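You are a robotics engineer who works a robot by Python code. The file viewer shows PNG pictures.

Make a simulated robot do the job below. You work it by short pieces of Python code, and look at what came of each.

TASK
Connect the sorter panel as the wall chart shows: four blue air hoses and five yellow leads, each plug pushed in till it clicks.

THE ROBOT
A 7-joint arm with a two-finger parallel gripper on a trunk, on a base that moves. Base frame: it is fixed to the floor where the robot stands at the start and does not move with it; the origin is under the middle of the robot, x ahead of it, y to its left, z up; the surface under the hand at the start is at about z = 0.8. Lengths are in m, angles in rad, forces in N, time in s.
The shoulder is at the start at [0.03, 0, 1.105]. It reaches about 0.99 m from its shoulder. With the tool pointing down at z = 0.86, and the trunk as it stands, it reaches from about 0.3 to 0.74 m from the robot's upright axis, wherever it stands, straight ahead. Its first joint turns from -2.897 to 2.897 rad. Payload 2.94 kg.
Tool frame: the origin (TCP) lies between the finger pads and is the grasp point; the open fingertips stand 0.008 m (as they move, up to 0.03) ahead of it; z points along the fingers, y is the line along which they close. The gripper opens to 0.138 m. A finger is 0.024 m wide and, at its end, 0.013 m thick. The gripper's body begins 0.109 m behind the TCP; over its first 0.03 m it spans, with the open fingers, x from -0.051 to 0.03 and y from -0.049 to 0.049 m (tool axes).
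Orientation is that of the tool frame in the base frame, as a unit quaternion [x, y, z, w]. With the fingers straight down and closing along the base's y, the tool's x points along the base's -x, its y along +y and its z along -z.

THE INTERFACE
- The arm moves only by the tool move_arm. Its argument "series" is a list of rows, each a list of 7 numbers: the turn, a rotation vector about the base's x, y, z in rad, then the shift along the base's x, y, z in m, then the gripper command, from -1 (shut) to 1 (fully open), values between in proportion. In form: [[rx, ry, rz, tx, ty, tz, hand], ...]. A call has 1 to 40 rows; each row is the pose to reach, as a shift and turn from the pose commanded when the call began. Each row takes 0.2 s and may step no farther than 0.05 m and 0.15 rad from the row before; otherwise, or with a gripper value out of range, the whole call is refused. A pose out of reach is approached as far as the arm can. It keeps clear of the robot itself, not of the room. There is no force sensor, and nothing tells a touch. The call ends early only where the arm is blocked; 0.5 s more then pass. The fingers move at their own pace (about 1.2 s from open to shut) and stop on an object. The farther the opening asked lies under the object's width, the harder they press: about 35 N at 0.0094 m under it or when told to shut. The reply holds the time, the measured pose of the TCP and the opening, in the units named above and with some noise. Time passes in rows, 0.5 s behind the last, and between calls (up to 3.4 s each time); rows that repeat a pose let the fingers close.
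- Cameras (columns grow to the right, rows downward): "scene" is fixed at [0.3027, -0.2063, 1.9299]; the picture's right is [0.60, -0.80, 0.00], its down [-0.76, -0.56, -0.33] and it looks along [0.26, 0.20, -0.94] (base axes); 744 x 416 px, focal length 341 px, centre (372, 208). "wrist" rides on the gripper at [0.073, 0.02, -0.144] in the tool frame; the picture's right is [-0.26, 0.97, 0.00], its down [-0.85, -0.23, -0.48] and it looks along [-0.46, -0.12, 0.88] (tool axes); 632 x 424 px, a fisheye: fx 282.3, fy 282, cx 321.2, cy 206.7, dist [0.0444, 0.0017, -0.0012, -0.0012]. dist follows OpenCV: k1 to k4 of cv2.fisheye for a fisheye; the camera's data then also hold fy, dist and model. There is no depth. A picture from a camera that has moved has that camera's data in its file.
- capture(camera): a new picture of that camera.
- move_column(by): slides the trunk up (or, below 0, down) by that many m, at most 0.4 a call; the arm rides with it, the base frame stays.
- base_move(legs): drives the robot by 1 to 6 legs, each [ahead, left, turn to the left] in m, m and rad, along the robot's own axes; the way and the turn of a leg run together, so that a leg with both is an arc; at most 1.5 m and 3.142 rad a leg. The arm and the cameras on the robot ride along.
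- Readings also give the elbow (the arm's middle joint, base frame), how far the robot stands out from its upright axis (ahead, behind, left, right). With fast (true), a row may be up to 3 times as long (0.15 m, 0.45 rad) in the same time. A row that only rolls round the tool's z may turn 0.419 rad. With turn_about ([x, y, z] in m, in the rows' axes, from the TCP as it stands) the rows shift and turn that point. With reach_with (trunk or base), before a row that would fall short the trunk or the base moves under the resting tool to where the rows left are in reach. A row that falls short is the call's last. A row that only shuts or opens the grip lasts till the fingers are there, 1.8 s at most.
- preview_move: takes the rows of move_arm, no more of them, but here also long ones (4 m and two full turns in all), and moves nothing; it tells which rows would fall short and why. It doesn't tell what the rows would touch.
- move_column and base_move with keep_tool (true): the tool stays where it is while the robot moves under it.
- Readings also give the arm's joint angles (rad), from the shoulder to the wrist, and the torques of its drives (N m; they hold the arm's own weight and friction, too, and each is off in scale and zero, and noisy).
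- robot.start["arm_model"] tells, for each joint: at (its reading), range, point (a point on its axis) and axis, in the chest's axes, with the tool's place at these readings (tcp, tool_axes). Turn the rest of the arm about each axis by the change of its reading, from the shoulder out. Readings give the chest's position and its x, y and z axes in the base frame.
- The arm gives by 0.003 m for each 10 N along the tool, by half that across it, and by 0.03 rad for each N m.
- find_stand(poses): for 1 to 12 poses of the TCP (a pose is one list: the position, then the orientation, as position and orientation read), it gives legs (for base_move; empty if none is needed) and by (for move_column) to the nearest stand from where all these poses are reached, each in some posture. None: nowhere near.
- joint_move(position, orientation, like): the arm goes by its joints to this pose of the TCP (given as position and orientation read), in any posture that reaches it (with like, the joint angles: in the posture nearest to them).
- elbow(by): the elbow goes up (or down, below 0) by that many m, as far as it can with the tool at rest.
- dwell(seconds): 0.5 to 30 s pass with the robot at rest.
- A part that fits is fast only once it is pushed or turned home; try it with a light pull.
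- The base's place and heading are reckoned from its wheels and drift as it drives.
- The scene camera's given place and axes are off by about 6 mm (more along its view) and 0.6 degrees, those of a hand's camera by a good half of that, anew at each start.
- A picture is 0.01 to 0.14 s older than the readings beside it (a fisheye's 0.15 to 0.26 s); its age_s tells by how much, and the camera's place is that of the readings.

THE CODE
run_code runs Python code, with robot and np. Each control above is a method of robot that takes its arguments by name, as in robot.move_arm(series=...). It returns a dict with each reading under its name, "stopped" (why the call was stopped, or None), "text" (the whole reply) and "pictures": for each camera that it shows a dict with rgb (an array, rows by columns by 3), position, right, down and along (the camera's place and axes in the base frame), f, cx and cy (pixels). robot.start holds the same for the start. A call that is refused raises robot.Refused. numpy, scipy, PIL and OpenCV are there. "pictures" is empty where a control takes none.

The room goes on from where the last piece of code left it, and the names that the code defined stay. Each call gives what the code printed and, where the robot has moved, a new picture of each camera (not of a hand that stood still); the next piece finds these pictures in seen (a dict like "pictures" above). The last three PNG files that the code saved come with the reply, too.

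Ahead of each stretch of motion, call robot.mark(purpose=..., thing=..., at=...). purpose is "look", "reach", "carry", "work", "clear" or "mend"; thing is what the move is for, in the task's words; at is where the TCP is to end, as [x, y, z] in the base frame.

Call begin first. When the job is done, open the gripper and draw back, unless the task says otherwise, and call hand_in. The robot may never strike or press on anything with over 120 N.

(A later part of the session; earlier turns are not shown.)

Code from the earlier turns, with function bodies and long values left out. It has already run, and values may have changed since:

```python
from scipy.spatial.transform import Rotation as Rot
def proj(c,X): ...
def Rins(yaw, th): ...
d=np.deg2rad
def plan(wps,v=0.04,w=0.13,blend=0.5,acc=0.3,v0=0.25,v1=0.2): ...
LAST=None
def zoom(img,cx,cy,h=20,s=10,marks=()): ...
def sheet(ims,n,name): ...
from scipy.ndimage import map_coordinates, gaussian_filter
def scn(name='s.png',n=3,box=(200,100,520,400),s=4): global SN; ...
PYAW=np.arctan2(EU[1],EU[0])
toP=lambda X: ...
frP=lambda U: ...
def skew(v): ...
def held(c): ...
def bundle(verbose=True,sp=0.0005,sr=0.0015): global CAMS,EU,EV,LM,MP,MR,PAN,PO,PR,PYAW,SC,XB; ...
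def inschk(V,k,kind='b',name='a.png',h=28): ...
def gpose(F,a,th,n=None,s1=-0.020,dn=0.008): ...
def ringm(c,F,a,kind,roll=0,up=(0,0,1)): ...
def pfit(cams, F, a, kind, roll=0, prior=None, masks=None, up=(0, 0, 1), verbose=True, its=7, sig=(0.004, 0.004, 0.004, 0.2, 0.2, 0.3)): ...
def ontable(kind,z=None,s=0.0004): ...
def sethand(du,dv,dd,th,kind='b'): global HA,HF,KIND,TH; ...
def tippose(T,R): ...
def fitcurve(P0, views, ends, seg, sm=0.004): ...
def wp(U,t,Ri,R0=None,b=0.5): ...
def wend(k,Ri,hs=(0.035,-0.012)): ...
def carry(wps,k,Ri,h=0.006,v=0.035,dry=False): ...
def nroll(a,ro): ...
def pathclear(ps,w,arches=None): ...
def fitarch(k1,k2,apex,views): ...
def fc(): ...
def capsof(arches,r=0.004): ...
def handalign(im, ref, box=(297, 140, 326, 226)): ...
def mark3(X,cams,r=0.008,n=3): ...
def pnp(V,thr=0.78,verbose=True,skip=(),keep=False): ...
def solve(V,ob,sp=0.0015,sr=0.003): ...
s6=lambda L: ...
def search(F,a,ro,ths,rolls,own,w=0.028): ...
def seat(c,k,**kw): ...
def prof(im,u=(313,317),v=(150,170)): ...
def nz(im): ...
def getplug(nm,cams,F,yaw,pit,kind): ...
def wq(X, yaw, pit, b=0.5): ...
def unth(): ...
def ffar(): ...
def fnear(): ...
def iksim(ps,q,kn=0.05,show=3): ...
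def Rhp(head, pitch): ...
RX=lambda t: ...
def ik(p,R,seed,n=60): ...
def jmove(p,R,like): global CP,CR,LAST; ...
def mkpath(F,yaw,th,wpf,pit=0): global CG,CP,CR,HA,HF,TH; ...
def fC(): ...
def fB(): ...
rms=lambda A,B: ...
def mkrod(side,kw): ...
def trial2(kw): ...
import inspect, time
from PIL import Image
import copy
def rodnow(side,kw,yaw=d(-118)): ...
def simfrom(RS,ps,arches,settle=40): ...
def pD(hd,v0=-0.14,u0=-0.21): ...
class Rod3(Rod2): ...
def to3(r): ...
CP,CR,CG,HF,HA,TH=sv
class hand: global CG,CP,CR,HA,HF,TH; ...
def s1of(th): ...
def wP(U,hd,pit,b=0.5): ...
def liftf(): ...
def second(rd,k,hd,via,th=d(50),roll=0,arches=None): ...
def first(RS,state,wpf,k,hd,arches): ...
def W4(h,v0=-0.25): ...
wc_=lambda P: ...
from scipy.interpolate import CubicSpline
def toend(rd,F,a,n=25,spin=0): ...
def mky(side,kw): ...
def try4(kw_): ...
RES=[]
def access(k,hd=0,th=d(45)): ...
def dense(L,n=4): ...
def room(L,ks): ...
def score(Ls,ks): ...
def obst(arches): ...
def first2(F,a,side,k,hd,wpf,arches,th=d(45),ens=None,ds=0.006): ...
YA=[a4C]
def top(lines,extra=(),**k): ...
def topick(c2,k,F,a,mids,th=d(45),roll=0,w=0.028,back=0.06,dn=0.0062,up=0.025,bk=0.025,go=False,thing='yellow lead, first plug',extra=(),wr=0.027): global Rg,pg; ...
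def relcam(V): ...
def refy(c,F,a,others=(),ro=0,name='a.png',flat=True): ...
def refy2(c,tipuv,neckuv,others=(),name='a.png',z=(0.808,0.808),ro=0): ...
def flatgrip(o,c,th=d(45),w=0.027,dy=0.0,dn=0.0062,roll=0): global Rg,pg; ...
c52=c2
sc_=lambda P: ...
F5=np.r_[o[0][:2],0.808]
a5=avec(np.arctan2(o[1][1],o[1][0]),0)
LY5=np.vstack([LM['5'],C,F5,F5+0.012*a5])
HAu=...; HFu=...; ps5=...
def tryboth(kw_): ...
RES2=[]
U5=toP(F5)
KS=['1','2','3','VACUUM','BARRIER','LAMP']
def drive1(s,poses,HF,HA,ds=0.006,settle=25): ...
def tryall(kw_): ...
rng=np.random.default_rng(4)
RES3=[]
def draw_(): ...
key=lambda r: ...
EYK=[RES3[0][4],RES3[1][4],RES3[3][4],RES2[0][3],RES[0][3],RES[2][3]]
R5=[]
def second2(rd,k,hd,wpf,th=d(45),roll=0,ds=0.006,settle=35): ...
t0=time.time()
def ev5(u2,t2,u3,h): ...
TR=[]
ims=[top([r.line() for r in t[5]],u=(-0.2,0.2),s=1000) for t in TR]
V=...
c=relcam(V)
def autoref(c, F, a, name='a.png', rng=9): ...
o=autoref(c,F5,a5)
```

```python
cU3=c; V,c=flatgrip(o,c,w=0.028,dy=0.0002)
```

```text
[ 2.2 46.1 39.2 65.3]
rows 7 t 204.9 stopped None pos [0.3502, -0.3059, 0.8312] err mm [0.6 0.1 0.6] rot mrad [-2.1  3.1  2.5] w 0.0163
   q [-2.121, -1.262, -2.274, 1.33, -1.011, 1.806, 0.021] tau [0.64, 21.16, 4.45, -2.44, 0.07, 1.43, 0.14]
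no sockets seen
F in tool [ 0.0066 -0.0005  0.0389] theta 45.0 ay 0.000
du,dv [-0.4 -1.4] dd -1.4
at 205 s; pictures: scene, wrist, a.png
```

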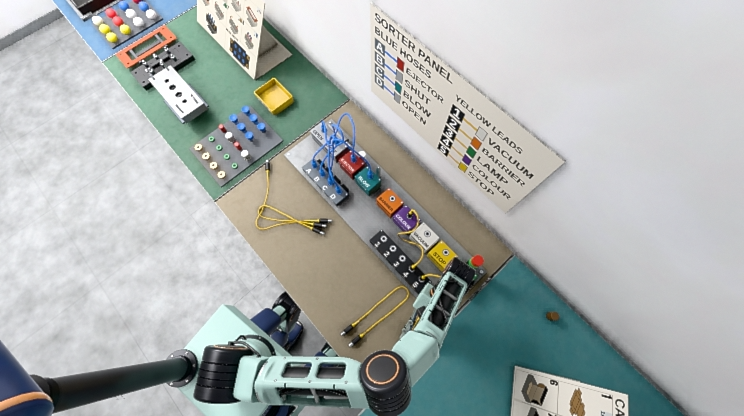

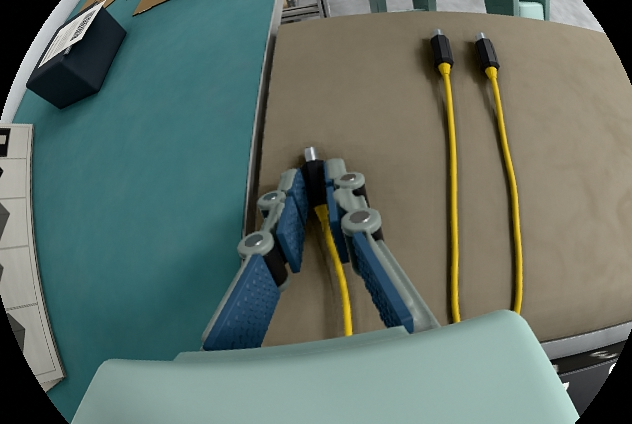

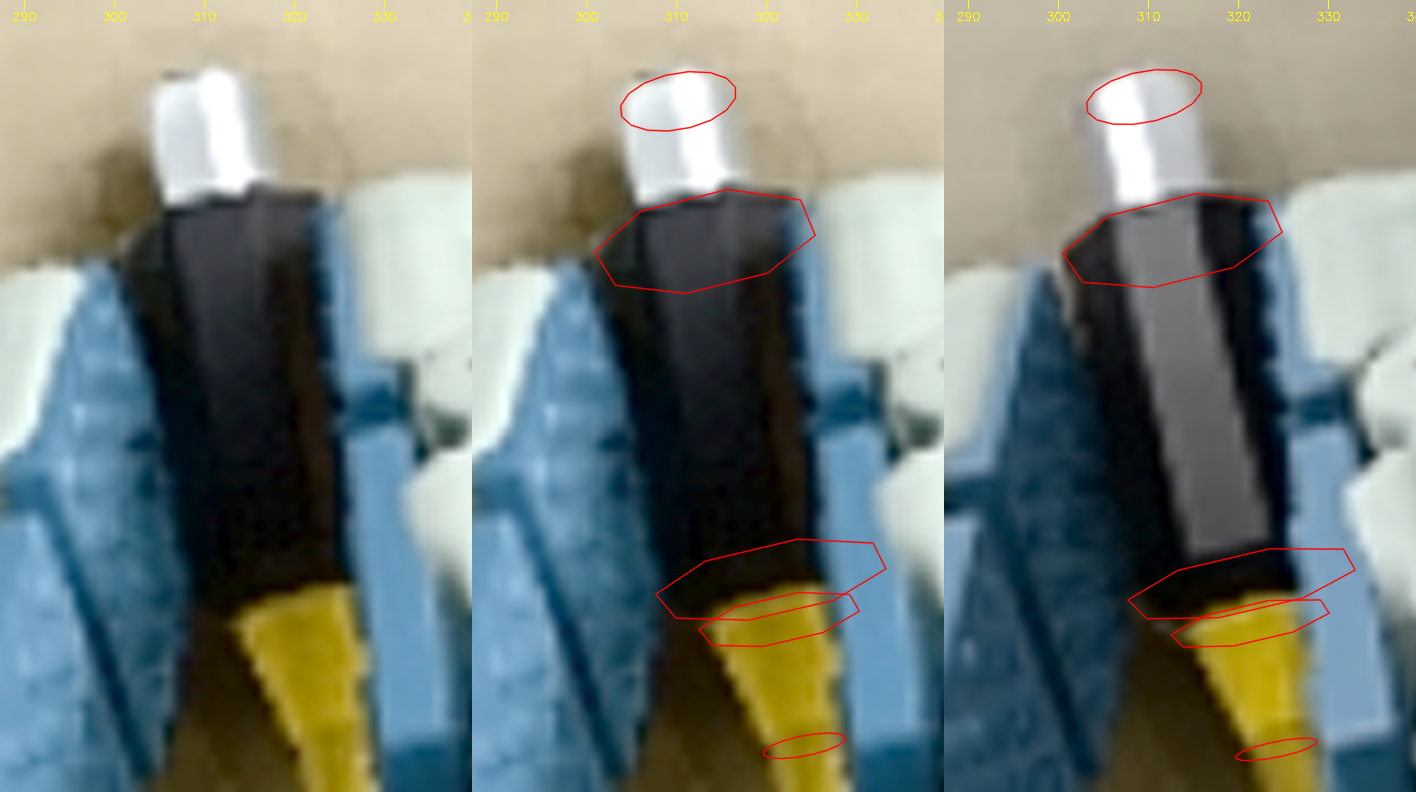

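```python
sethand(-0.7,-1.8,-0.0014,d(45),'y'); U5=toP(held(c)[0]); TR=[]
for h in (15,30,45,55):
    Ri=Rins(PYAW+d(h),TH); W=[wp(U5+[0,0,0.035],0.05,Ri),wp([-0.07,-0.485,0.875],0.85,Ri),wp([0.03,-0.455,0.925],1,Ri)]
    ps=carry(W,'STOP',Ri,dry=True); o=iksim(ps,LAST['joint angles'],kn=0,show=0); pathclear(ps[1:],0.016); print(h,o[-1].round(2),'min|q6|',abs(o[:,5]).min().round(2),'max step',abs(np.diff(o[:,:7],axis=0)).max().round(2),'q2',o[:,1].min().round(2))
    ev5([-0.07,-0.485,0.875],0.85,[0.03,-0.455,0.925],h)
sheet([top([r.line() for r in t[5]],u=(-0.12,0.2),s=1000) for t in TR],2,'a.png')
```

```text
HF [ 0.0068 -0.0001  0.039 ] tip [ 0.0157 -0.0001  0.0478]
22 every row is in reach
min clear [finger-box, body-box, plugs, cables] [22.4 75.5 53.4 36. ] at [20  0 20 20] of 21 max reach 0.592
15 [-1.65 -1.13 -1.92  1.93 -1.66  0.37  0.54  0.  ] min|q6| 0.37 max step 0.12 q2 -1.25
[-0.07 -0.48  0.88] 0.8 [ 0.03  -0.455  0.925] 15 [0.6 0.4 9.3 9.2 1.5 1. ]
22 every row is in reach
min clear [finger-box, body-box, plugs, cables] [22.4 75.5 47.5 39.2] at [20  0 20 20] of 21 max reach 0.592
30 [-1.59 -1.34 -1.78  1.77 -1.16  0.56 -0.3   0.  ] min|q6| 0.56 max step 0.1 q2 -1.34
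[-0.07 -0.48  0.88] 0.8 [ 0.03  -0.455  0.925] 30 [1.2 0.5 9.1 9.  0.9 1.9]
23 every row is in reach
min clear [finger-box, body-box, plugs, cables] [22.4 74.2 40.6 46.4] at [21  0 21 21] of 22 max reach 0.593
45 [-1.65 -1.42 -1.73  1.55 -0.86  0.8  -0.83  0.  ] min|q6| 0.8 max step 0.1 q2 -1.42
[-0.07 -0.48  0.88] 0.8 [ 0.03  -0.455  0.925] 45 [ 1.6  0.8 10.3  8.1  0.7  0.8]
23 every row is in reach
min clear [finger-box, body-box, plugs, cables] [22.4 74.4 35.1 51.7] at [21  0 21 21] of 22 max reach 0.593
55 [-1.72 -1.44 -1.73  1.38 -0.72  0.97 -1.1   0.  ] min|q6| 0.97 max step 0.11 q2 -1.44
[-0.07 -0.48  0.88] 0.8 [ 0.03  -0.455  0.925] 55 [1.8 0.5 6.8 6.8 0.7 0.8]
at 205 s; pictures: scene, wrist, a.png
```

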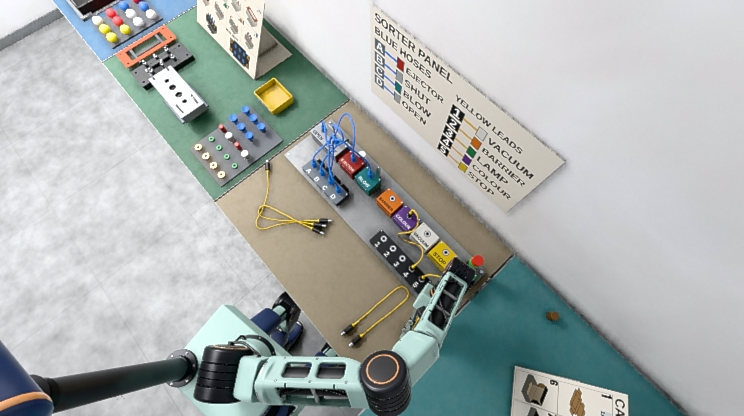

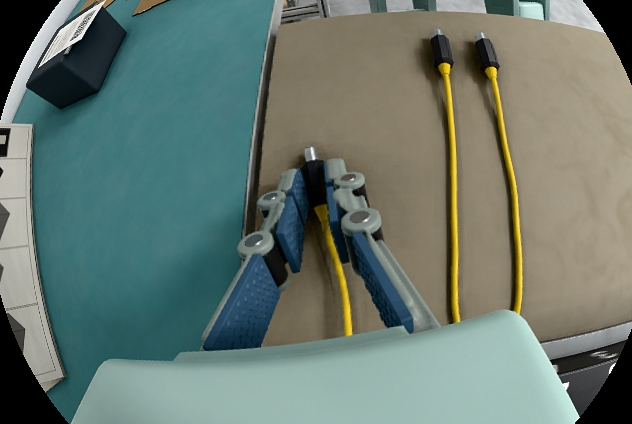

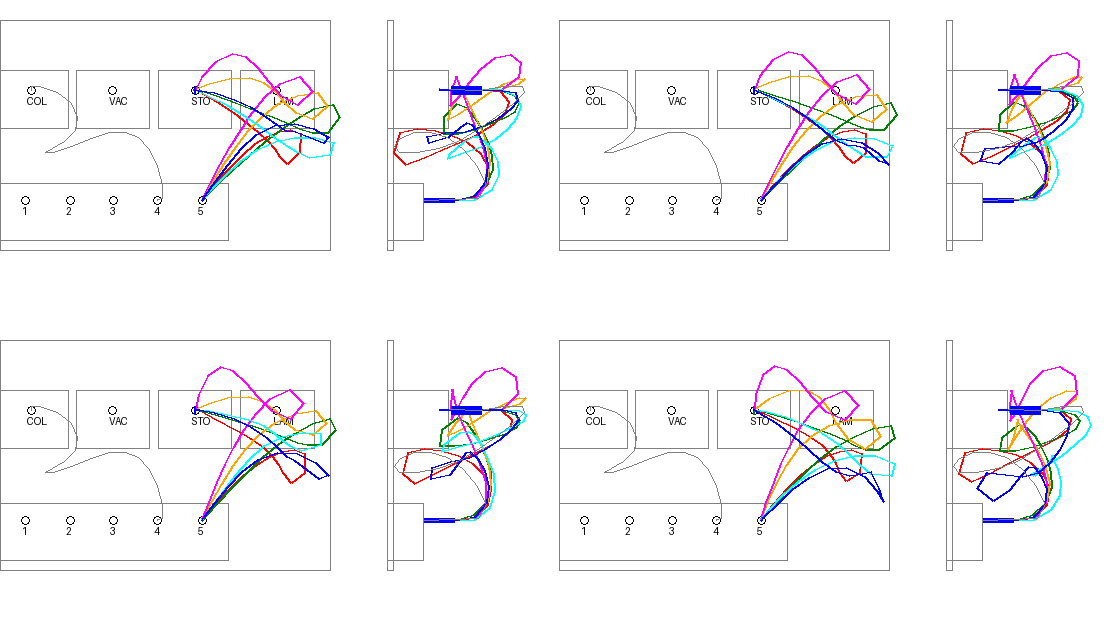

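```python
TR=[]; t0=time.time()
for a_ in [([-0.13,-0.43,0.89],0.8,[0.0,-0.38,0.925],0),([-0.13,-0.43,0.89],0.8,[0.0,-0.38,0.925],20),([-0.14,-0.40,0.88],0.8,[-0.01,-0.36,0.925],0),([-0.14,-0.40,0.88],0.8,[-0.01,-0.36,0.925],-15),([-0.14,-0.40,0.88],0.8,[-0.01,-0.36,0.925],15),([-0.16,-0.36,0.87],0.8,[-0.03,-0.33,0.92],0),([-0.16,-0.46,0.88],1.0,[-0.02,-0.41,0.925],10),([-0.2,-0.44,0.88],0.7,[-0.03,-0.39,0.925],10),([-0.15,-0.33,0.87],0.8,[0.0,-0.30,0.92],0)]: ev5(*a_)
print(time.time()-t0); sheet([top([r.line() for r in t[5]],u=(-0.12,0.2),s=1000) for t in TR],3,'a.png')
```

```text
[-0.13 -0.43  0.89] 0.8 [ 0.    -0.38   0.925] 0 [1.3 0.6 0.7 1.7 0.9 0. ]
[-0.13 -0.43  0.89] 0.8 [ 0.    -0.38   0.925] 20 [1.4 1.3 0.7 1.3 1.5 7.7]
[-0.14 -0.4   0.88] 0.8 [-0.01  -0.36   0.925] 0 [2.  2.  1.4 1.1 0.4 1.8]
[-0.14 -0.4   0.88] 0.8 [-0.01  -0.36   0.925] -15 [2.  1.1 0.6 1.2 0.  0. ]
[-0.14 -0.4   0.88] 0.8 [-0.01  -0.36   0.925] 15 [1.9 1.8 1.5 1.3 1.5 0. ]
[-0.16 -0.36  0.87] 0.8 [-0.03 -0.33  0.92] 0 [1.8 1.9 1.3 0.9 0.2 0. ]
[-0.16 -0.46  0.88] 1.0 [-0.02  -0.41   0.925] 10 [1.3 0.7 0.9 1.5 1.2 0. ]
[-0.2  -0.44  0.88] 0.7 [-0.03  -0.39   0.925] 10 [1.4 0.8 0.8 1.5 1.1 0. ]
[-0.15 -0.33  0.87] 0.8 [ 0.   -0.3   0.92] 0 [0.5 2.  1.7 1.7 4.7 0. ]
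106.07551527023315
at 205 s; pictures: a.png
```

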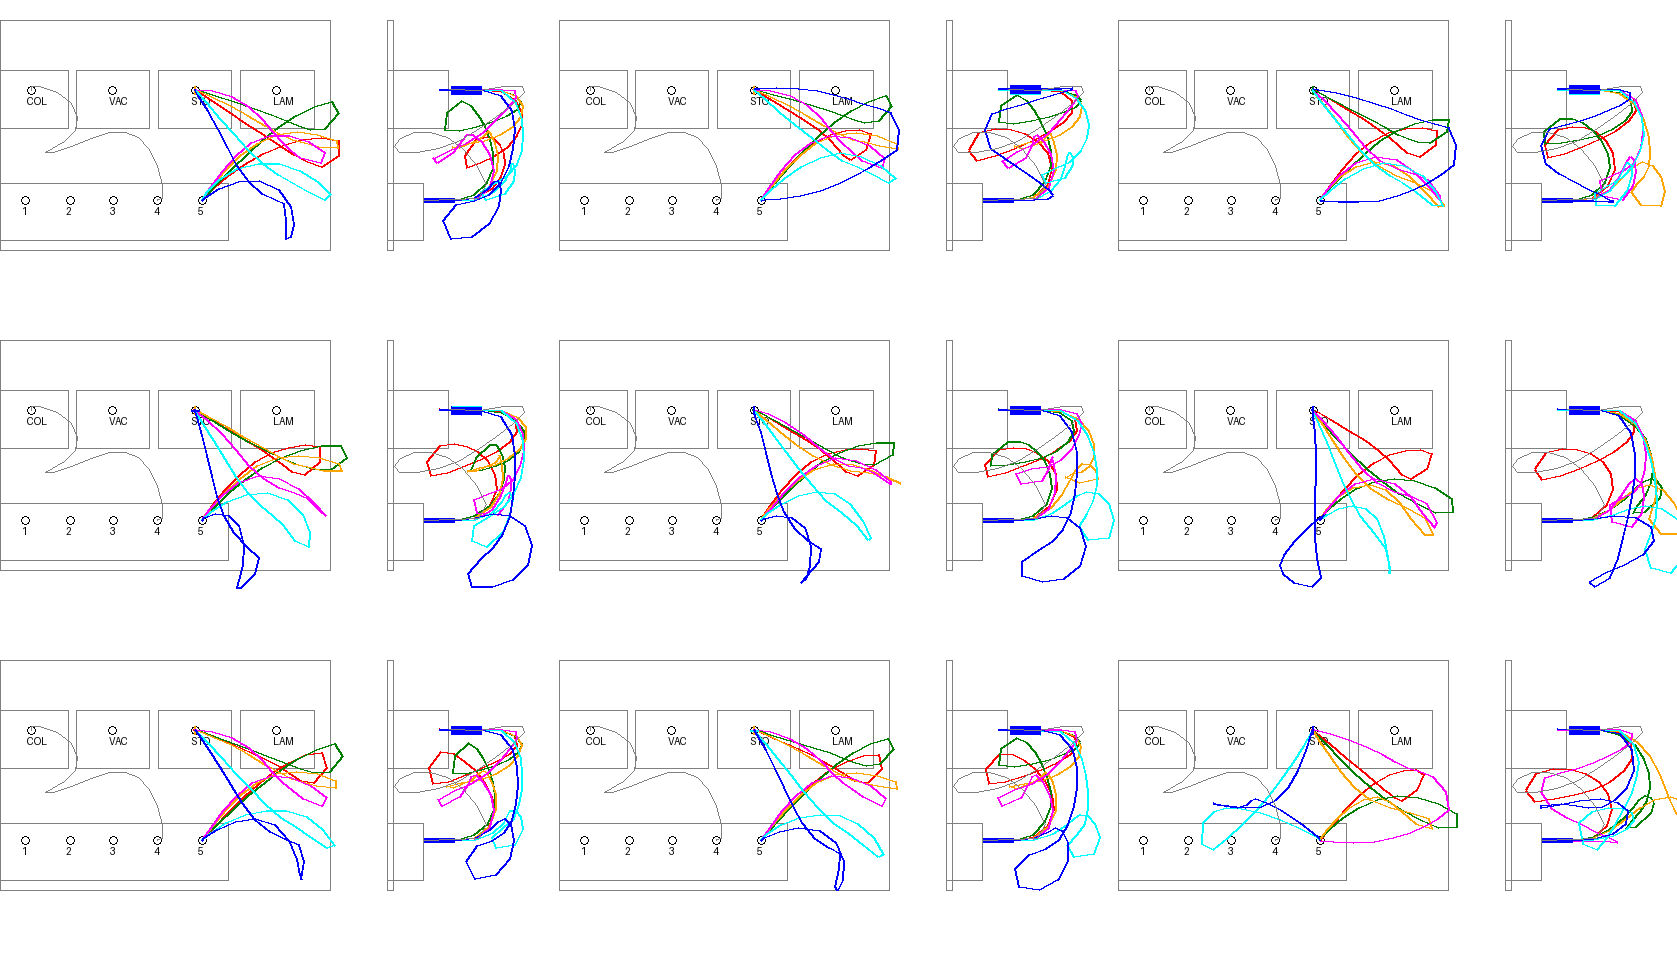

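```python
Ri=Rins(PYAW+d(0),TH); W=[wp(U5+[0,0,0.035],0.05,Ri),wp([-0.14,-0.43,0.895],0.8,Ri),wp([-0.01,-0.382,0.935],1,Ri),wp([0.07,-0.39,0.925],1,Ri)]
ps=carry(W,'STOP',Ri,dry=True); o=iksim(ps,LAST['joint angles'],kn=0,show=4); pathclear(ps[1:],0.016)
assert o[:,1].min()>-1.44
V=carry(W,'STOP',Ri,v=0.034); c=inschk(V,'STOP','y'); scn('s.png',n=2,box=(370,210,500,340),s=8)
```

```text
23 every row is in reach
[[-2.11 -1.25 -2.26  1.34 -1.01  1.8   0.02  0.  ]
 [-1.8  -1.01 -2.01  1.74 -0.99  1.47  0.17  0.  ]
 [-1.36 -0.84 -1.72  2.18 -1.09  0.95  0.34  0.  ]
 [-1.19 -0.7  -1.65  2.43 -1.6   0.39  0.93  0.  ]
 [-1.58 -0.9  -1.82  2.16 -1.96  0.51  1.24  0.  ]
 [-1.72 -1.05 -1.92  2.03 -2.09  0.55  1.26  0.  ]]
[-1.72 -1.08 -1.93  2.03 -2.12  0.56  1.27  0.  ]
min clear [finger-box, body-box, plugs, cables] [22.4 75.5 54.5 36.9] at [21  0 20 21] of 22 max reach 0.591
23 every row is in reach
rows 23 t 210.0 stopped None pos [0.5938, -0.2477, 0.9111] err mm [-0.8  1.  -0.1] rot mrad [ 0.1  0.1 -2.8] w 0.0163
   q [-1.742, -1.026, -1.972, 2.035, -2.136, 0.517, 1.328] tau [1.17, 16.23, 7.65, -2.11, -0.55, -0.11, 0.17]
pnp ['BARRIER', 'VACUUM', 'LAMP', "'BARRIER", "'COLOUR", "'VACUUM", "'STOP"] [-0.  -0.8  1.  -1.3 -0.5 -1.1] rms 0.69 sd [0.18 0.12 0.11]
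tip-socket mm [-0.5 -0.4  5.7] axis [ 0.001 -0.    -1.   ] tcp-cmd [-0.5 -0.3 -0.8]
at 210 s; pictures: scene, wrist, a.png, s.png
```

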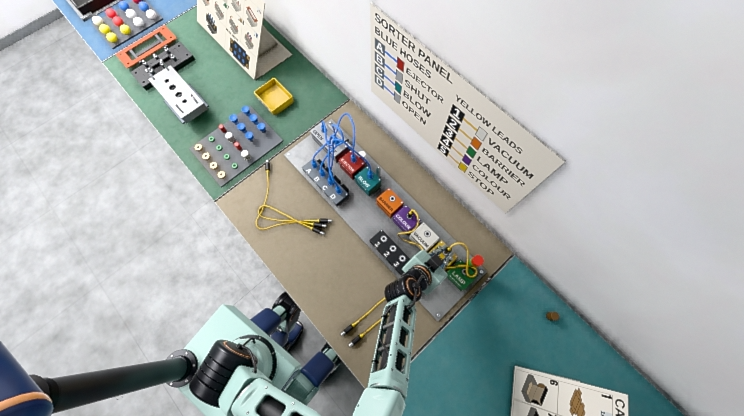

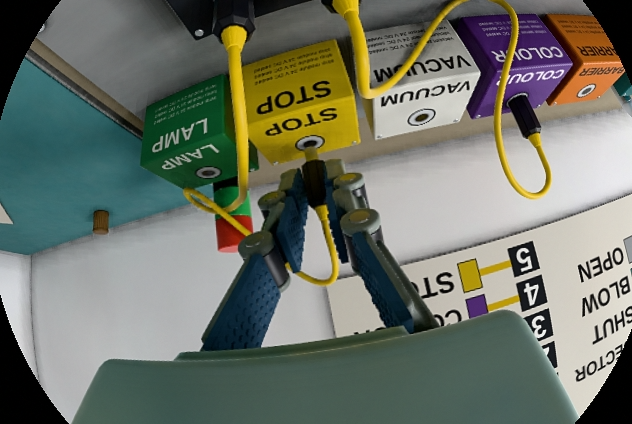

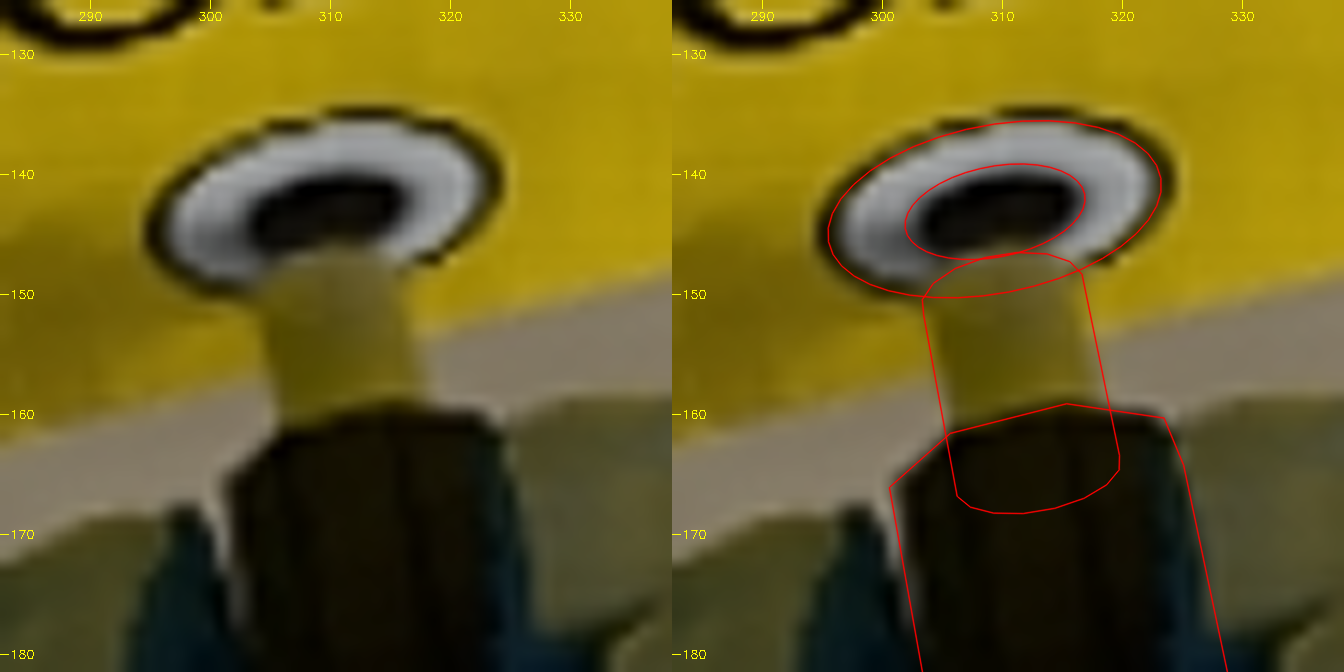

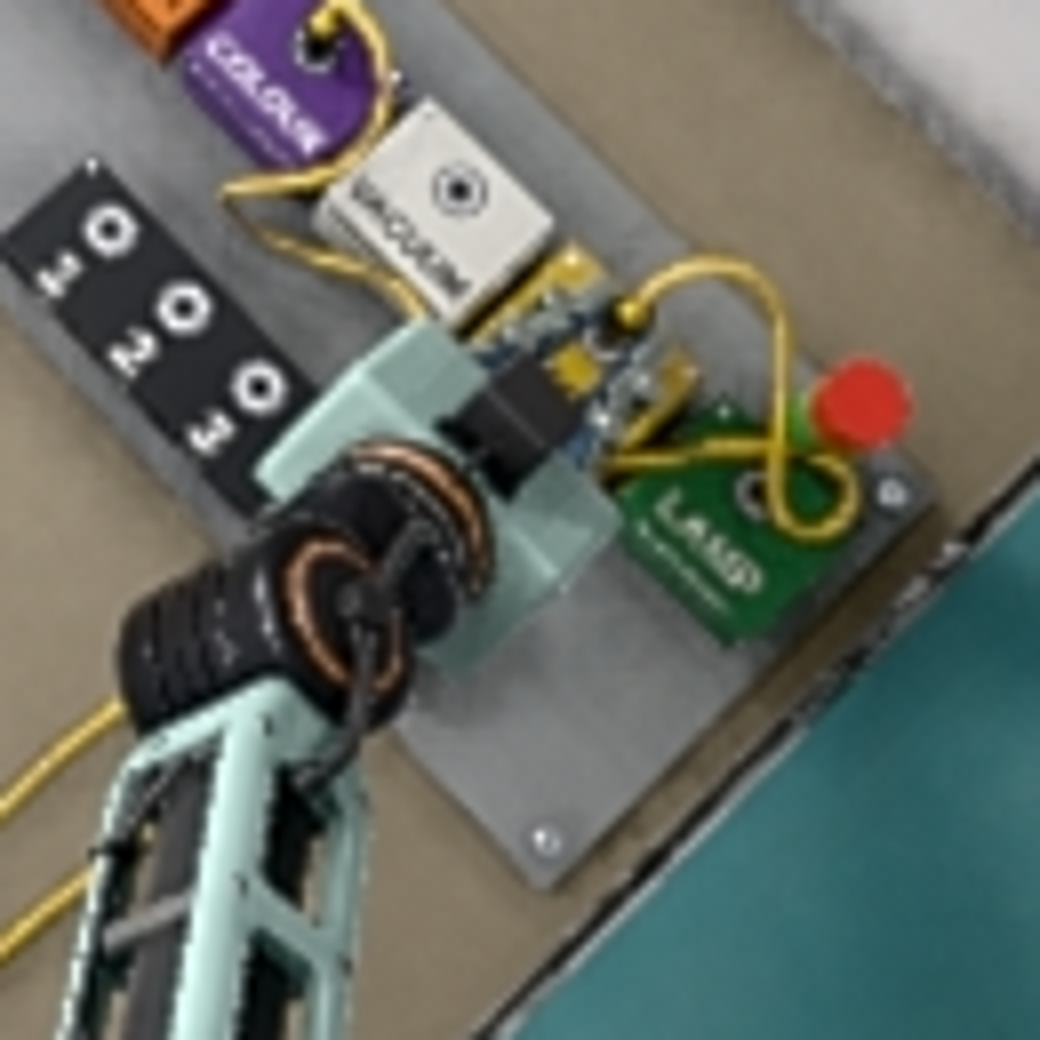

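```python
cS0=c; sc_=lambda P:[(370+p[0]/8-0.44,210+p[1]/8-0.44) for p in P]
Image.fromarray(c['rgb']).crop((160,20,360,300)).resize((800,1120),Image.BICUBIC).save('w.png')
vs=[(SN,sc_([(615,463),(660,457),(720,447),(770,447),(820,460),(848,485),(845,515),(815,532),(785,520),(773,480),(777,420),(783,360),(775,305),(750,272),(710,263),(670,275),(645,295)])),(c,[(235,65),(238,100),(242,140),(244,175),(241,198),(230,207),(212,208),(194,205),(186,195),(192,189),(205,198),(225,215),(243,231),(305,279),(322,283),(334,274),(333,250),(328,228)])]
A=LM['5']+[0,0,0.03]; Fh,ah=held(c); B=Fh-0.03*ah
G=CubicSpline([0,.07,.2,.35,.45,.52,.6,.72,.85,.93,1],np.vstack([A,frP([[0.01,-0.407,0.893],[0.06,-0.435,0.905],[0.11,-0.465,0.89],[0.125,-0.505,0.875],[0.10,-0.515,0.875],[0.098,-0.48,0.89],[0.125,-0.45,0.92],[0.135,-0.415,0.945],[0.115,-0.398,0.935]]),B]))(np.linspace(0,1,21))
C=fitcurve(G,vs,{0:(A,0.0005),1:(A+[0,0,0.021],0.004),20:(B,0.0005),19:(B+[0,0,0.021],0.004)},0.0212,sm=0.006); LS0=np.vstack([LM['5'],C,Fh,Fh+0.012*ah]); print(toP(LS0).round(3).tolist())
sheet([zoom(SN['rgb'],450,260,h=42,s=8,marks=[proj(SN,LS0)]),zoom(c['rgb'],260,170,h=168,s=2,marks=[proj(c,LS0)])],2,'a.png')
```

```text
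cost 65.0 len 0.4317284859681363
[[-0.0, -0.402, 0.835], [-0.0, -0.402, 0.865], [0.009, -0.405, 0.884], [0.025, -0.411, 0.897], [0.045, -0.419, 0.903], [0.065, -0.429, 0.904], [0.083, -0.44, 0.902], [0.101, -0.452, 0.897], [0.118, -0.465, 0.89], [0.131, -0.479, 0.881], [0.135, -0.496, 0.869], [0.123, -0.505, 0.861], [0.107, -0.5, 0.871], [0.103, -0.486, 0.886], [0.111, -0.468, 0.895], [0.123, -0.456, 0.911], [0.133, -0.444, 0.928], [0.139, -0.429, 0.945], [0.137, -0.411, 0.956], [0.125, -0.397, 0.951], [0.114, -0.393, 0.931], [0.11, -0.395, 0.908], [0.11, -0.395, 0.878], [0.11, -0.395, 0.866]]
at 210 s; pictures: w.png, a.png
```

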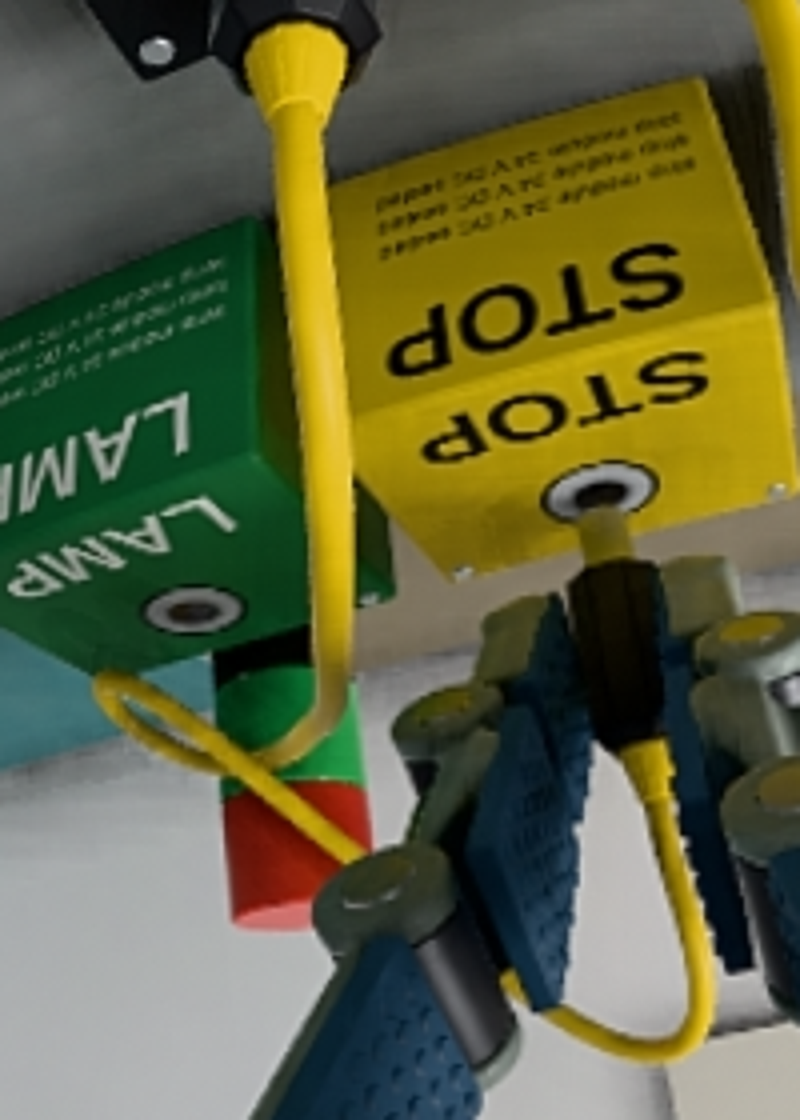

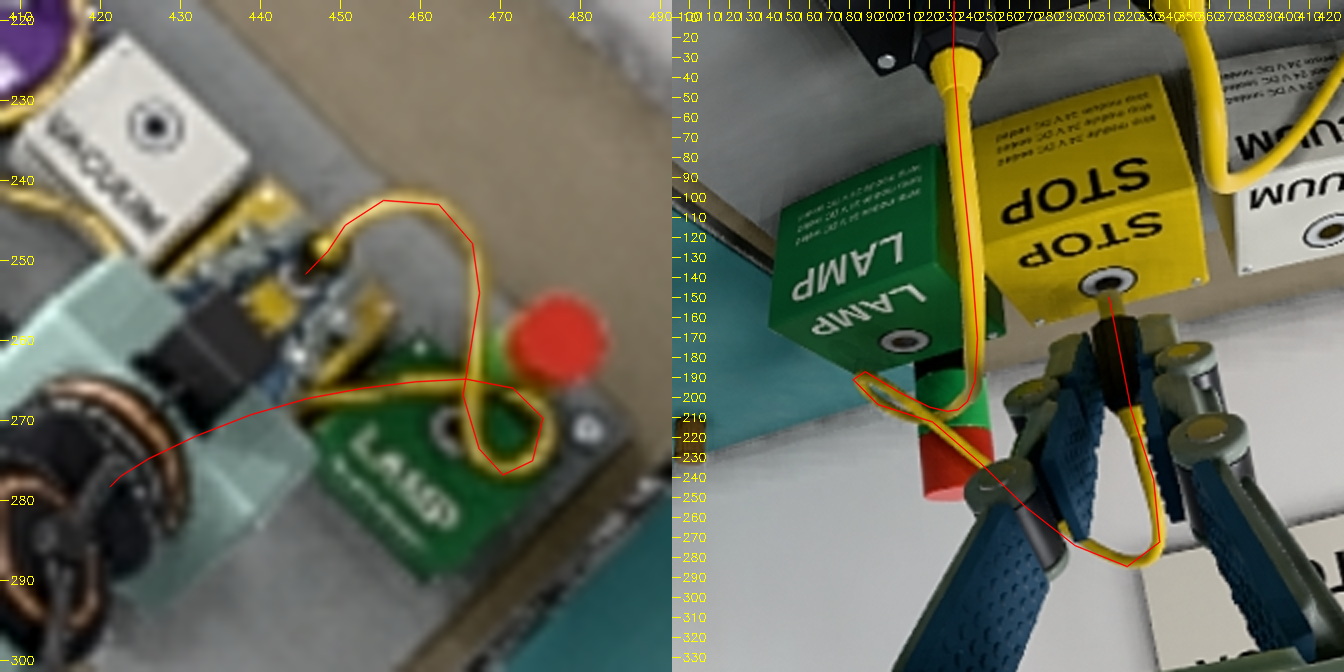

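```python
TOWER=(np.array([[frP([0.155,-0.477,0.8]),frP([0.155,-0.477,0.925])]]),np.array([0.016]))
def obst(arches):
    C,R=capsof(arches,0.004); return np.vstack([C,TOWER[0]]),np.r_[R,TOWER[1]]
pS,RS_=gpose(F5,a5,d(45),s1=s1of(d(45)),dn=0.0062)
with hand(pS,RS_,F5,d(45)):
    Ri_=Rins(PYAW,TH); psS=[(CP,CR,-1)]+plan([wp(U5+[0,0,0.035],0.05,Ri_),wp([-0.14,-0.43,0.895],0.8,Ri_),wp([-0.01,-0.382,0.935],1,Ri_),wp([0.07,-0.39,0.925],1,Ri_)]+wend('STOP',Ri_,(0.04,0.006)),v=0.05); HFs=HF.copy(); HAs=HA.copy()
def tryS(kw_):
    r5=mky(-1,kw_); r5.caps,r5.capr=obst(YA); r5.drive(ps5[::2]+ps5[-1:],HFu,HAu,settle=15,ds=0.009); e5=rms(r5.line(),LY5)*1e3
    toend(r5,F5,a5,n=12); r5.drive2(psS,HFs,HAs,ds=0.008,settle=20); return e5,rms(r5.held,LS0)*1e3,kw_,r5
def draw_():
    EI=np.exp(rng.uniform(np.log(9e-5),np.log(2.6e-4))); return dict(EI=EI,ty=np.exp(rng.uniform(np.log(5e-6),np.log(2e-4))),mp=rng.uniform(0.003,0.012),rho=0.03,mu=np.exp(rng.uniform(np.log(0.06),np.log(0.6))),tw=np.exp(rng.uniform(np.log(0.7),np.log(4))),neck=rng.choice([2,4,30]))
t0=time.time(); RES4=[]
while time.time()-t0<165: RES4.append(tryS(draw_()))
RES4.sort(key=lambda r:0.5*r[0]+r[1]); print(len(RES4))
for r in RES4[:12]: print('%.1f %.1f'%r[:2],{k:float('%.3g'%v) for k,v in r[2].items()})
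Image.fromarray(top([r[3].held for r in RES4[:7]]+[LS0],u=(-0.08,0.2),v=(-0.58,-0.25),s=1800)).save('a.png')
```

```text
56
22.7 29.1 {'EI': 0.000101, 'ty': 0.000197, 'mp': 0.00452, 'rho': 0.03, 'mu': 0.394, 'tw': 2.12, 'neck': 2.0}
27.7 28.1 {'EI': 9.09e-05, 'ty': 5.82e-05, 'mp': 0.00382, 'rho': 0.03, 'mu': 0.156, 'tw': 3.57, 'neck': 2.0}
44.4 23.9 {'EI': 0.000106, 'ty': 0.000136, 'mp': 0.00804, 'rho': 0.03, 'mu': 0.0947, 'tw': 2.87, 'neck': 2.0}
27.4 33.5 {'EI': 9.6e-05, 'ty': 3.4e-05, 'mp': 0.00417, 'rho': 0.03, 'mu': 0.0664, 'tw': 3.4, 'neck': 4.0}
21.6 40.0 {'EI': 0.000107, 'ty': 0.000111, 'mp': 0.0046, 'rho': 0.03, 'mu': 0.148, 'tw': 1.28, 'neck': 4.0}
45.3 33.1 {'EI': 0.000107, 'ty': 0.000145, 'mp': 0.0051, 'rho': 0.03, 'mu': 0.0605, 'tw': 2.09, 'neck': 30.0}
30.2 42.1 {'EI': 0.000101, 'ty': 5.7e-05, 'mp': 0.00409, 'rho': 0.03, 'mu': 0.0989, 'tw': 2.73, 'neck': 2.0}
27.1 45.9 {'EI': 0.000137, 'ty': 0.00013, 'mp': 0.012, 'rho': 0.03, 'mu': 0.0998, 'tw': 2.73, 'neck': 2.0}
28.3 46.1 {'EI': 0.000201, 'ty': 0.00015, 'mp': 0.0101, 'rho': 0.03, 'mu': 0.0999, 'tw': 3.92, 'neck': 2.0}
25.8 47.7 {'EI': 0.000156, 'ty': 2.16e-05, 'mp': 0.00353, 'rho': 0.03, 'mu': 0.0927, 'tw': 1.63, 'neck': 4.0}
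20.4 51.8 {'EI': 0.000158, 'ty': 3.82e-05, 'mp': 0.00609, 'rho': 0.03, 'mu': 0.0718, 'tw': 2.1, 'neck': 30.0}
30.5 48.1 {'EI': 0.000168, 'ty': 5.8e-06, 'mp': 0.0061, 'rho': 0.03, 'mu': 0.0685, 'tw': 2.61, 'neck': 2.0}
at 210 s; pictures: a.png
```

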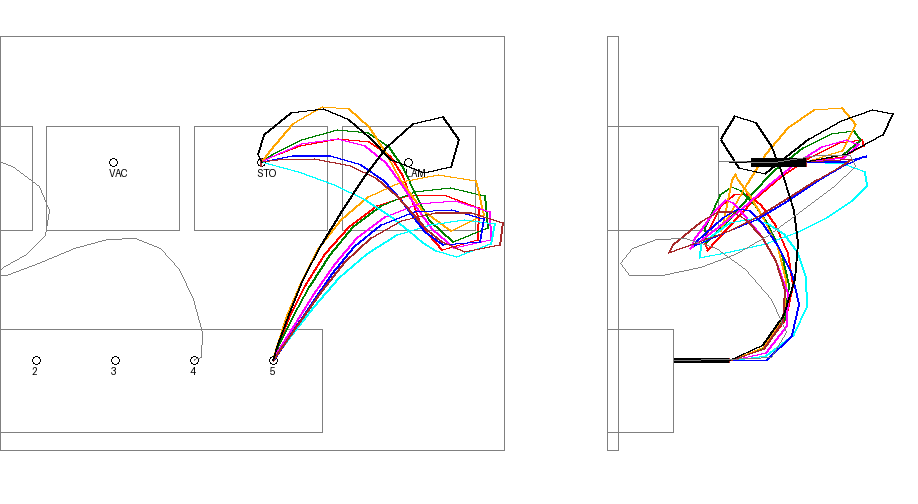

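```python
def snapto(rd,L,n=25):
    # steer the joints so that the nodes follow the traced line, then let go
    T=L[1:-1]
    for it in range(n):
        rd.fk(); J=(-skew(rd.P[1:,None]-rd.P[None,:-1])*(np.arange(rd.n)[None]<=np.arange(rd.n)[:,None])[:,:,None,None]).transpose(0,2,1,3).reshape(3*rd.n,-1)
        th=Rot.from_matrix(rd.Q.transpose(0,2,1)@rd.rel).as_rotvec(); tau=-np.einsum('ijk,ik->ij',rd.R,rd.kj[:,None]*th*[rd.tw,1,1]); Kj=np.einsum('ijk,ik,ilk->ijl',rd.R,2.5*rd.kj[:,None]*[rd.tw,1,1],rd.R)
        H=30*J.T@J; i=np.arange(rd.n); H=H.reshape(rd.n,3,rd.n,3); H[i,:,i,:]+=Kj; H=H.reshape(3*rd.n,-1); rhs=tau.ravel()+30*J.T@(T[1:]-rd.P[1:]).ravel()
        if rd.end is not None: Jr=np.tile(np.eye(3),rd.n); H+=0.5*Jr.T@Jr; rhs+=Jr.T@(0.5*Rot.from_matrix(rd.end[1]@rd.R[-1].T).as_rotvec())
        dl=np.linalg.solve(H,rhs); dl*=min(1,0.006/max(abs(J@dl).max(),1e-9)); rd.rel=rd.rel@Rot.from_rotvec(np.einsum('ikj,ik->ij',rd.R,dl.reshape(-1,3))).as_matrix()
    rd.X=rd.fk(); rd.tp=Rot.from_matrix(rd.Q.transpose(0,2,1)@rd.rel).as_rotvec(); return rd
def withkw(r0,kw_,side=-1):
    r=mky(side,kw_)
    for k in ('rel','p0','R0','end','caps','capr','gc','tp'): setattr(r,k,copy.deepcopy(getattr(r0,k)))
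    r.X=r.fk(); return r
base=snapto(copy.deepcopy(RES4[0][3]),LS0); print(rms(base.line(),LS0)*1e3,np.rad2deg(Rot.from_matrix(base.Q.transpose(0,2,1)@base.rel).as_rotvec()[:,0]).round())
t0=time.time(); RES5=[]
while time.time()-t0<100:
    EI=np.exp(rng.uniform(np.log(9e-5),np.log(3e-4))); kw_=dict(EI=EI,ty=1e-5,mp=0.006,rho=0.03,mu=rng.choice([0.1,0.25,0.5]),tw=np.exp(rng.uniform(np.log(0.7),np.log(8))),neck=rng.choice([1,2,4,30])); sp=rng.uniform(-0.8,0.8)
    r=withkw(base,kw_); r.end=(r.end[0],Rot.from_rotvec([0,0,sp]).as_matrix()@r.end[1]); snapto(r,LS0,8)
    for _ in range(70): r.step(r.p0,r.R0,it=3)
    RES5.append((rms(r.line(),LS0)*1e3,sp,kw_,r))
RES5.sort(key=lambda r:r[0]); print(len(RES5))
for r in RES5[:14]: print('%.1f %.2f'%r[:2],{k:float('%.3g'%v) for k,v in r[2].items()})
Image.fromarray(top([r[3].line() for r in RES5[:7]]+[LS0],u=(-0.08,0.2),v=(-0.58,-0.25),s=1800)).save('a.png')
```

```text
2.34694907074656 [ -0.  -0.  -0.  -0.  -0.  -0.  -0.  -0.  -0.  -3.  -3.  -6.  -6.  -6.  -6.  -6.  -7.  -9. -10. -11.  -5.]
152
8.3 -0.64 {'EI': 0.000171, 'ty': 1e-05, 'mp': 0.006, 'rho': 0.03, 'mu': 0.1, 'tw': 5.62, 'neck': 4.0}
8.4 0.02 {'EI': 0.000246, 'ty': 1e-05, 'mp': 0.006, 'rho': 0.03, 'mu': 0.5, 'tw': 2.68, 'neck': 4.0}
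8.6 -0.00 {'EI': 0.000202, 'ty': 1e-05, 'mp': 0.006, 'rho': 0.03, 'mu': 0.5, 'tw': 3.07, 'neck': 4.0}
8.6 -0.54 {'EI': 0.000132, 'ty': 1e-05, 'mp': 0.006, 'rho': 0.03, 'mu': 0.1, 'tw': 4.47, 'neck': 4.0}
9.1 -0.64 {'EI': 9.28e-05, 'ty': 1e-05, 'mp': 0.006, 'rho': 0.03, 'mu': 0.5, 'tw': 5.92, 'neck': 4.0}
9.5 -0.59 {'EI': 0.000165, 'ty': 1e-05, 'mp': 0.006, 'rho': 0.03, 'mu': 0.5, 'tw': 5.93, 'neck': 2.0}
9.7 0.46 {'EI': 0.000232, 'ty': 1e-05, 'mp': 0.006, 'rho': 0.03, 'mu': 0.5, 'tw': 1.84, 'neck': 30.0}
9.9 0.80 {'EI': 0.000194, 'ty': 1e-05, 'mp': 0.006, 'rho': 0.03, 'mu': 0.5, 'tw': 2.73, 'neck': 4.0}
10.0 -0.43 {'EI': 0.000138, 'ty': 1e-05, 'mp': 0.006, 'rho': 0.03, 'mu': 0.5, 'tw': 5.02, 'neck': 2.0}
10.0 -0.57 {'EI': 0.00017, 'ty': 1e-05, 'mp': 0.006, 'rho': 0.03, 'mu': 0.1, 'tw': 6.57, 'neck': 2.0}
10.3 -0.50 {'EI': 0.00011, 'ty': 1e-05, 'mp': 0.006, 'rho': 0.03, 'mu': 0.25, 'tw': 4.67, 'neck': 30.0}
10.3 -0.36 {'EI': 0.000219, 'ty': 1e-05, 'mp': 0.006, 'rho': 0.03, 'mu': 0.5, 'tw': 3.63, 'neck': 30.0}
10.4 -0.66 {'EI': 0.000222, 'ty': 1e-05, 'mp': 0.006, 'rho': 0.03, 'mu': 0.1, 'tw': 5.22, 'neck': 30.0}
10.9 -0.25 {'EI': 0.000187, 'ty': 1e-05, 'mp': 0.006, 'rho': 0.03, 'mu': 0.25, 'tw': 4.98, 'neck': 4.0}
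at 210 s; pictures: a.png
```

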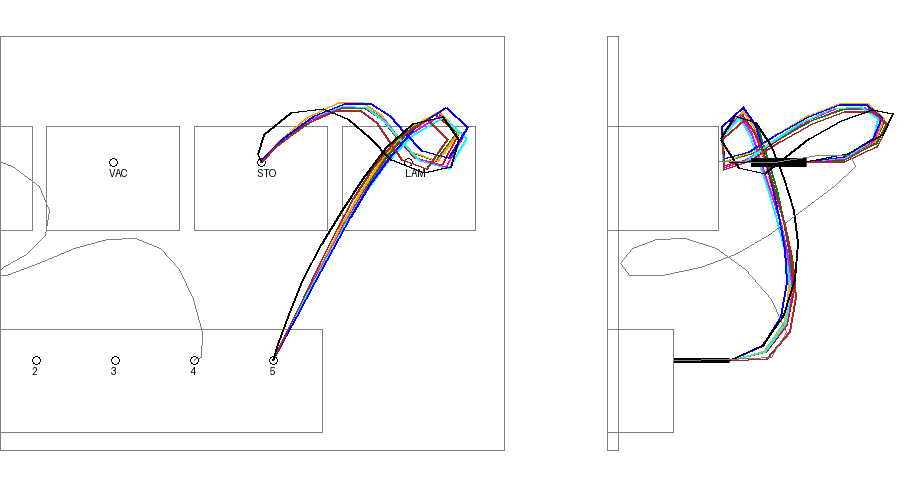

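```python
RE=[RES5[i][3] for i in (0,1,3,4,6,7)]; TR=[]
def cont(rd,ps,ds=0.006,settle=35):
    rd=copy.deepcopy(rd); rd.drive2(ps,HF,HA,ds=ds,settle=settle); return rd
def evS(vias,h,hm=None):
    Ri=Rins(PYAW+d(h),TH); Rm=Ri if hm is None else Rins(PYAW+d(hm),TH)
    W=[(CP+[0,0,0.02],CR,-1)]+[(tippose(frP(u),Rm),Rm,-1) for u in vias]; ps=[(CP,CR,-1)]+plan(W+wend('STOP',Ri),v=0.05)
    o=[cont(r,ps) for r in RE]; s_=score([r.line() for r in o],KS); TR.append((s_.mean(),vias,h,hm,o)); print(vias,h,hm,s_.round(1))
t0=time.time()
for a_ in [([],0),([],45),([],-40),([[0.19,-0.37,0.9]],0),([[0.19,-0.37,0.9]],-35),([[0.12,-0.29,0.9]],0),([[0.12,-0.29,0.9]],-35),([[0.18,-0.30,0.91]],-20),([[-0.02,-0.39,0.925]],0),([[-0.02,-0.39,0.925]],45),([[0.11,-0.39,0.99]],-30),([[0.17,-0.36,0.97]],0),([[0.04,-0.32,0.92]],45),([[0.22,-0.39,0.9]],30)]: evS(*a_)
print(time.time()-t0); TR.sort(key=lambda r:r[0]); sheet([top([r.line() for r in t[4]],u=(-0.08,0.26),s=1000) for t in TR[:9]],3,'a.png'); print([t[1:4] for t in TR[:9]])
```

```text
[] 0 None [9.  7.6 8.4 7.9 9.2 0.4]
[] 45 None [8.  0.  7.6 7.9 9.1 0.4]
[] -40 None [9.4 1.6 8.4 0.8 7.  1.4]
[[0.19, -0.37, 0.9]] 0 None [9.  7.6 8.8 8.2 9.2 0.4]
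[[0.19, -0.37, 0.9]] -35 None [9.  5.1 8.7 6.1 9.9 1.2]
[[0.12, -0.29, 0.9]] 0 None [9.  0.1 3.8 3.2 4.5 0.4]
[[0.12, -0.29, 0.9]] -35 None [ 8.7  4.2  8.6  3.1 11.4  1.2]
[[0.18, -0.3, 0.91]] -20 None [ 9.7  0.7 10.7  8.4  1.1  0.6]
[[-0.02, -0.39, 0.925]] 0 None [4.3 0.9 0.  3.7 7.2 6.9]
[[-0.02, -0.39, 0.925]] 45 None [0.5 3.9 0.8 0.9 0.  2.3]
[[0.11, -0.39, 0.99]] -30 None [9.1 1.9 8.9 0.  8.2 4. ]
[[0.17, -0.36, 0.97]] 0 None [9.  6.3 8.3 8.  8.3 0.4]
[[0.04, -0.32, 0.92]] 45 None [7.7 1.8 7.7 0.  3.3 0.4]
[[0.22, -0.39, 0.9]] 30 None [8.2 7.7 3.4 8.5 9.  0.4]
132.24393916130066
[([[-0.02, -0.39, 0.925]], 45, None), ([[0.04, -0.32, 0.92]], 45, None), ([[0.12, -0.29, 0.9]], 0, None), ([[-0.02, -0.39, 0.925]], 0, None), ([], -40, None), ([[0.18, -0.3, 0.91]], -20, None), ([[0.11, -0.39, 0.99]], -30, None), ([], 45, None), ([[0.22, -0.39, 0.9]], 30, None)]
at 210 s; pictures: a.png
```

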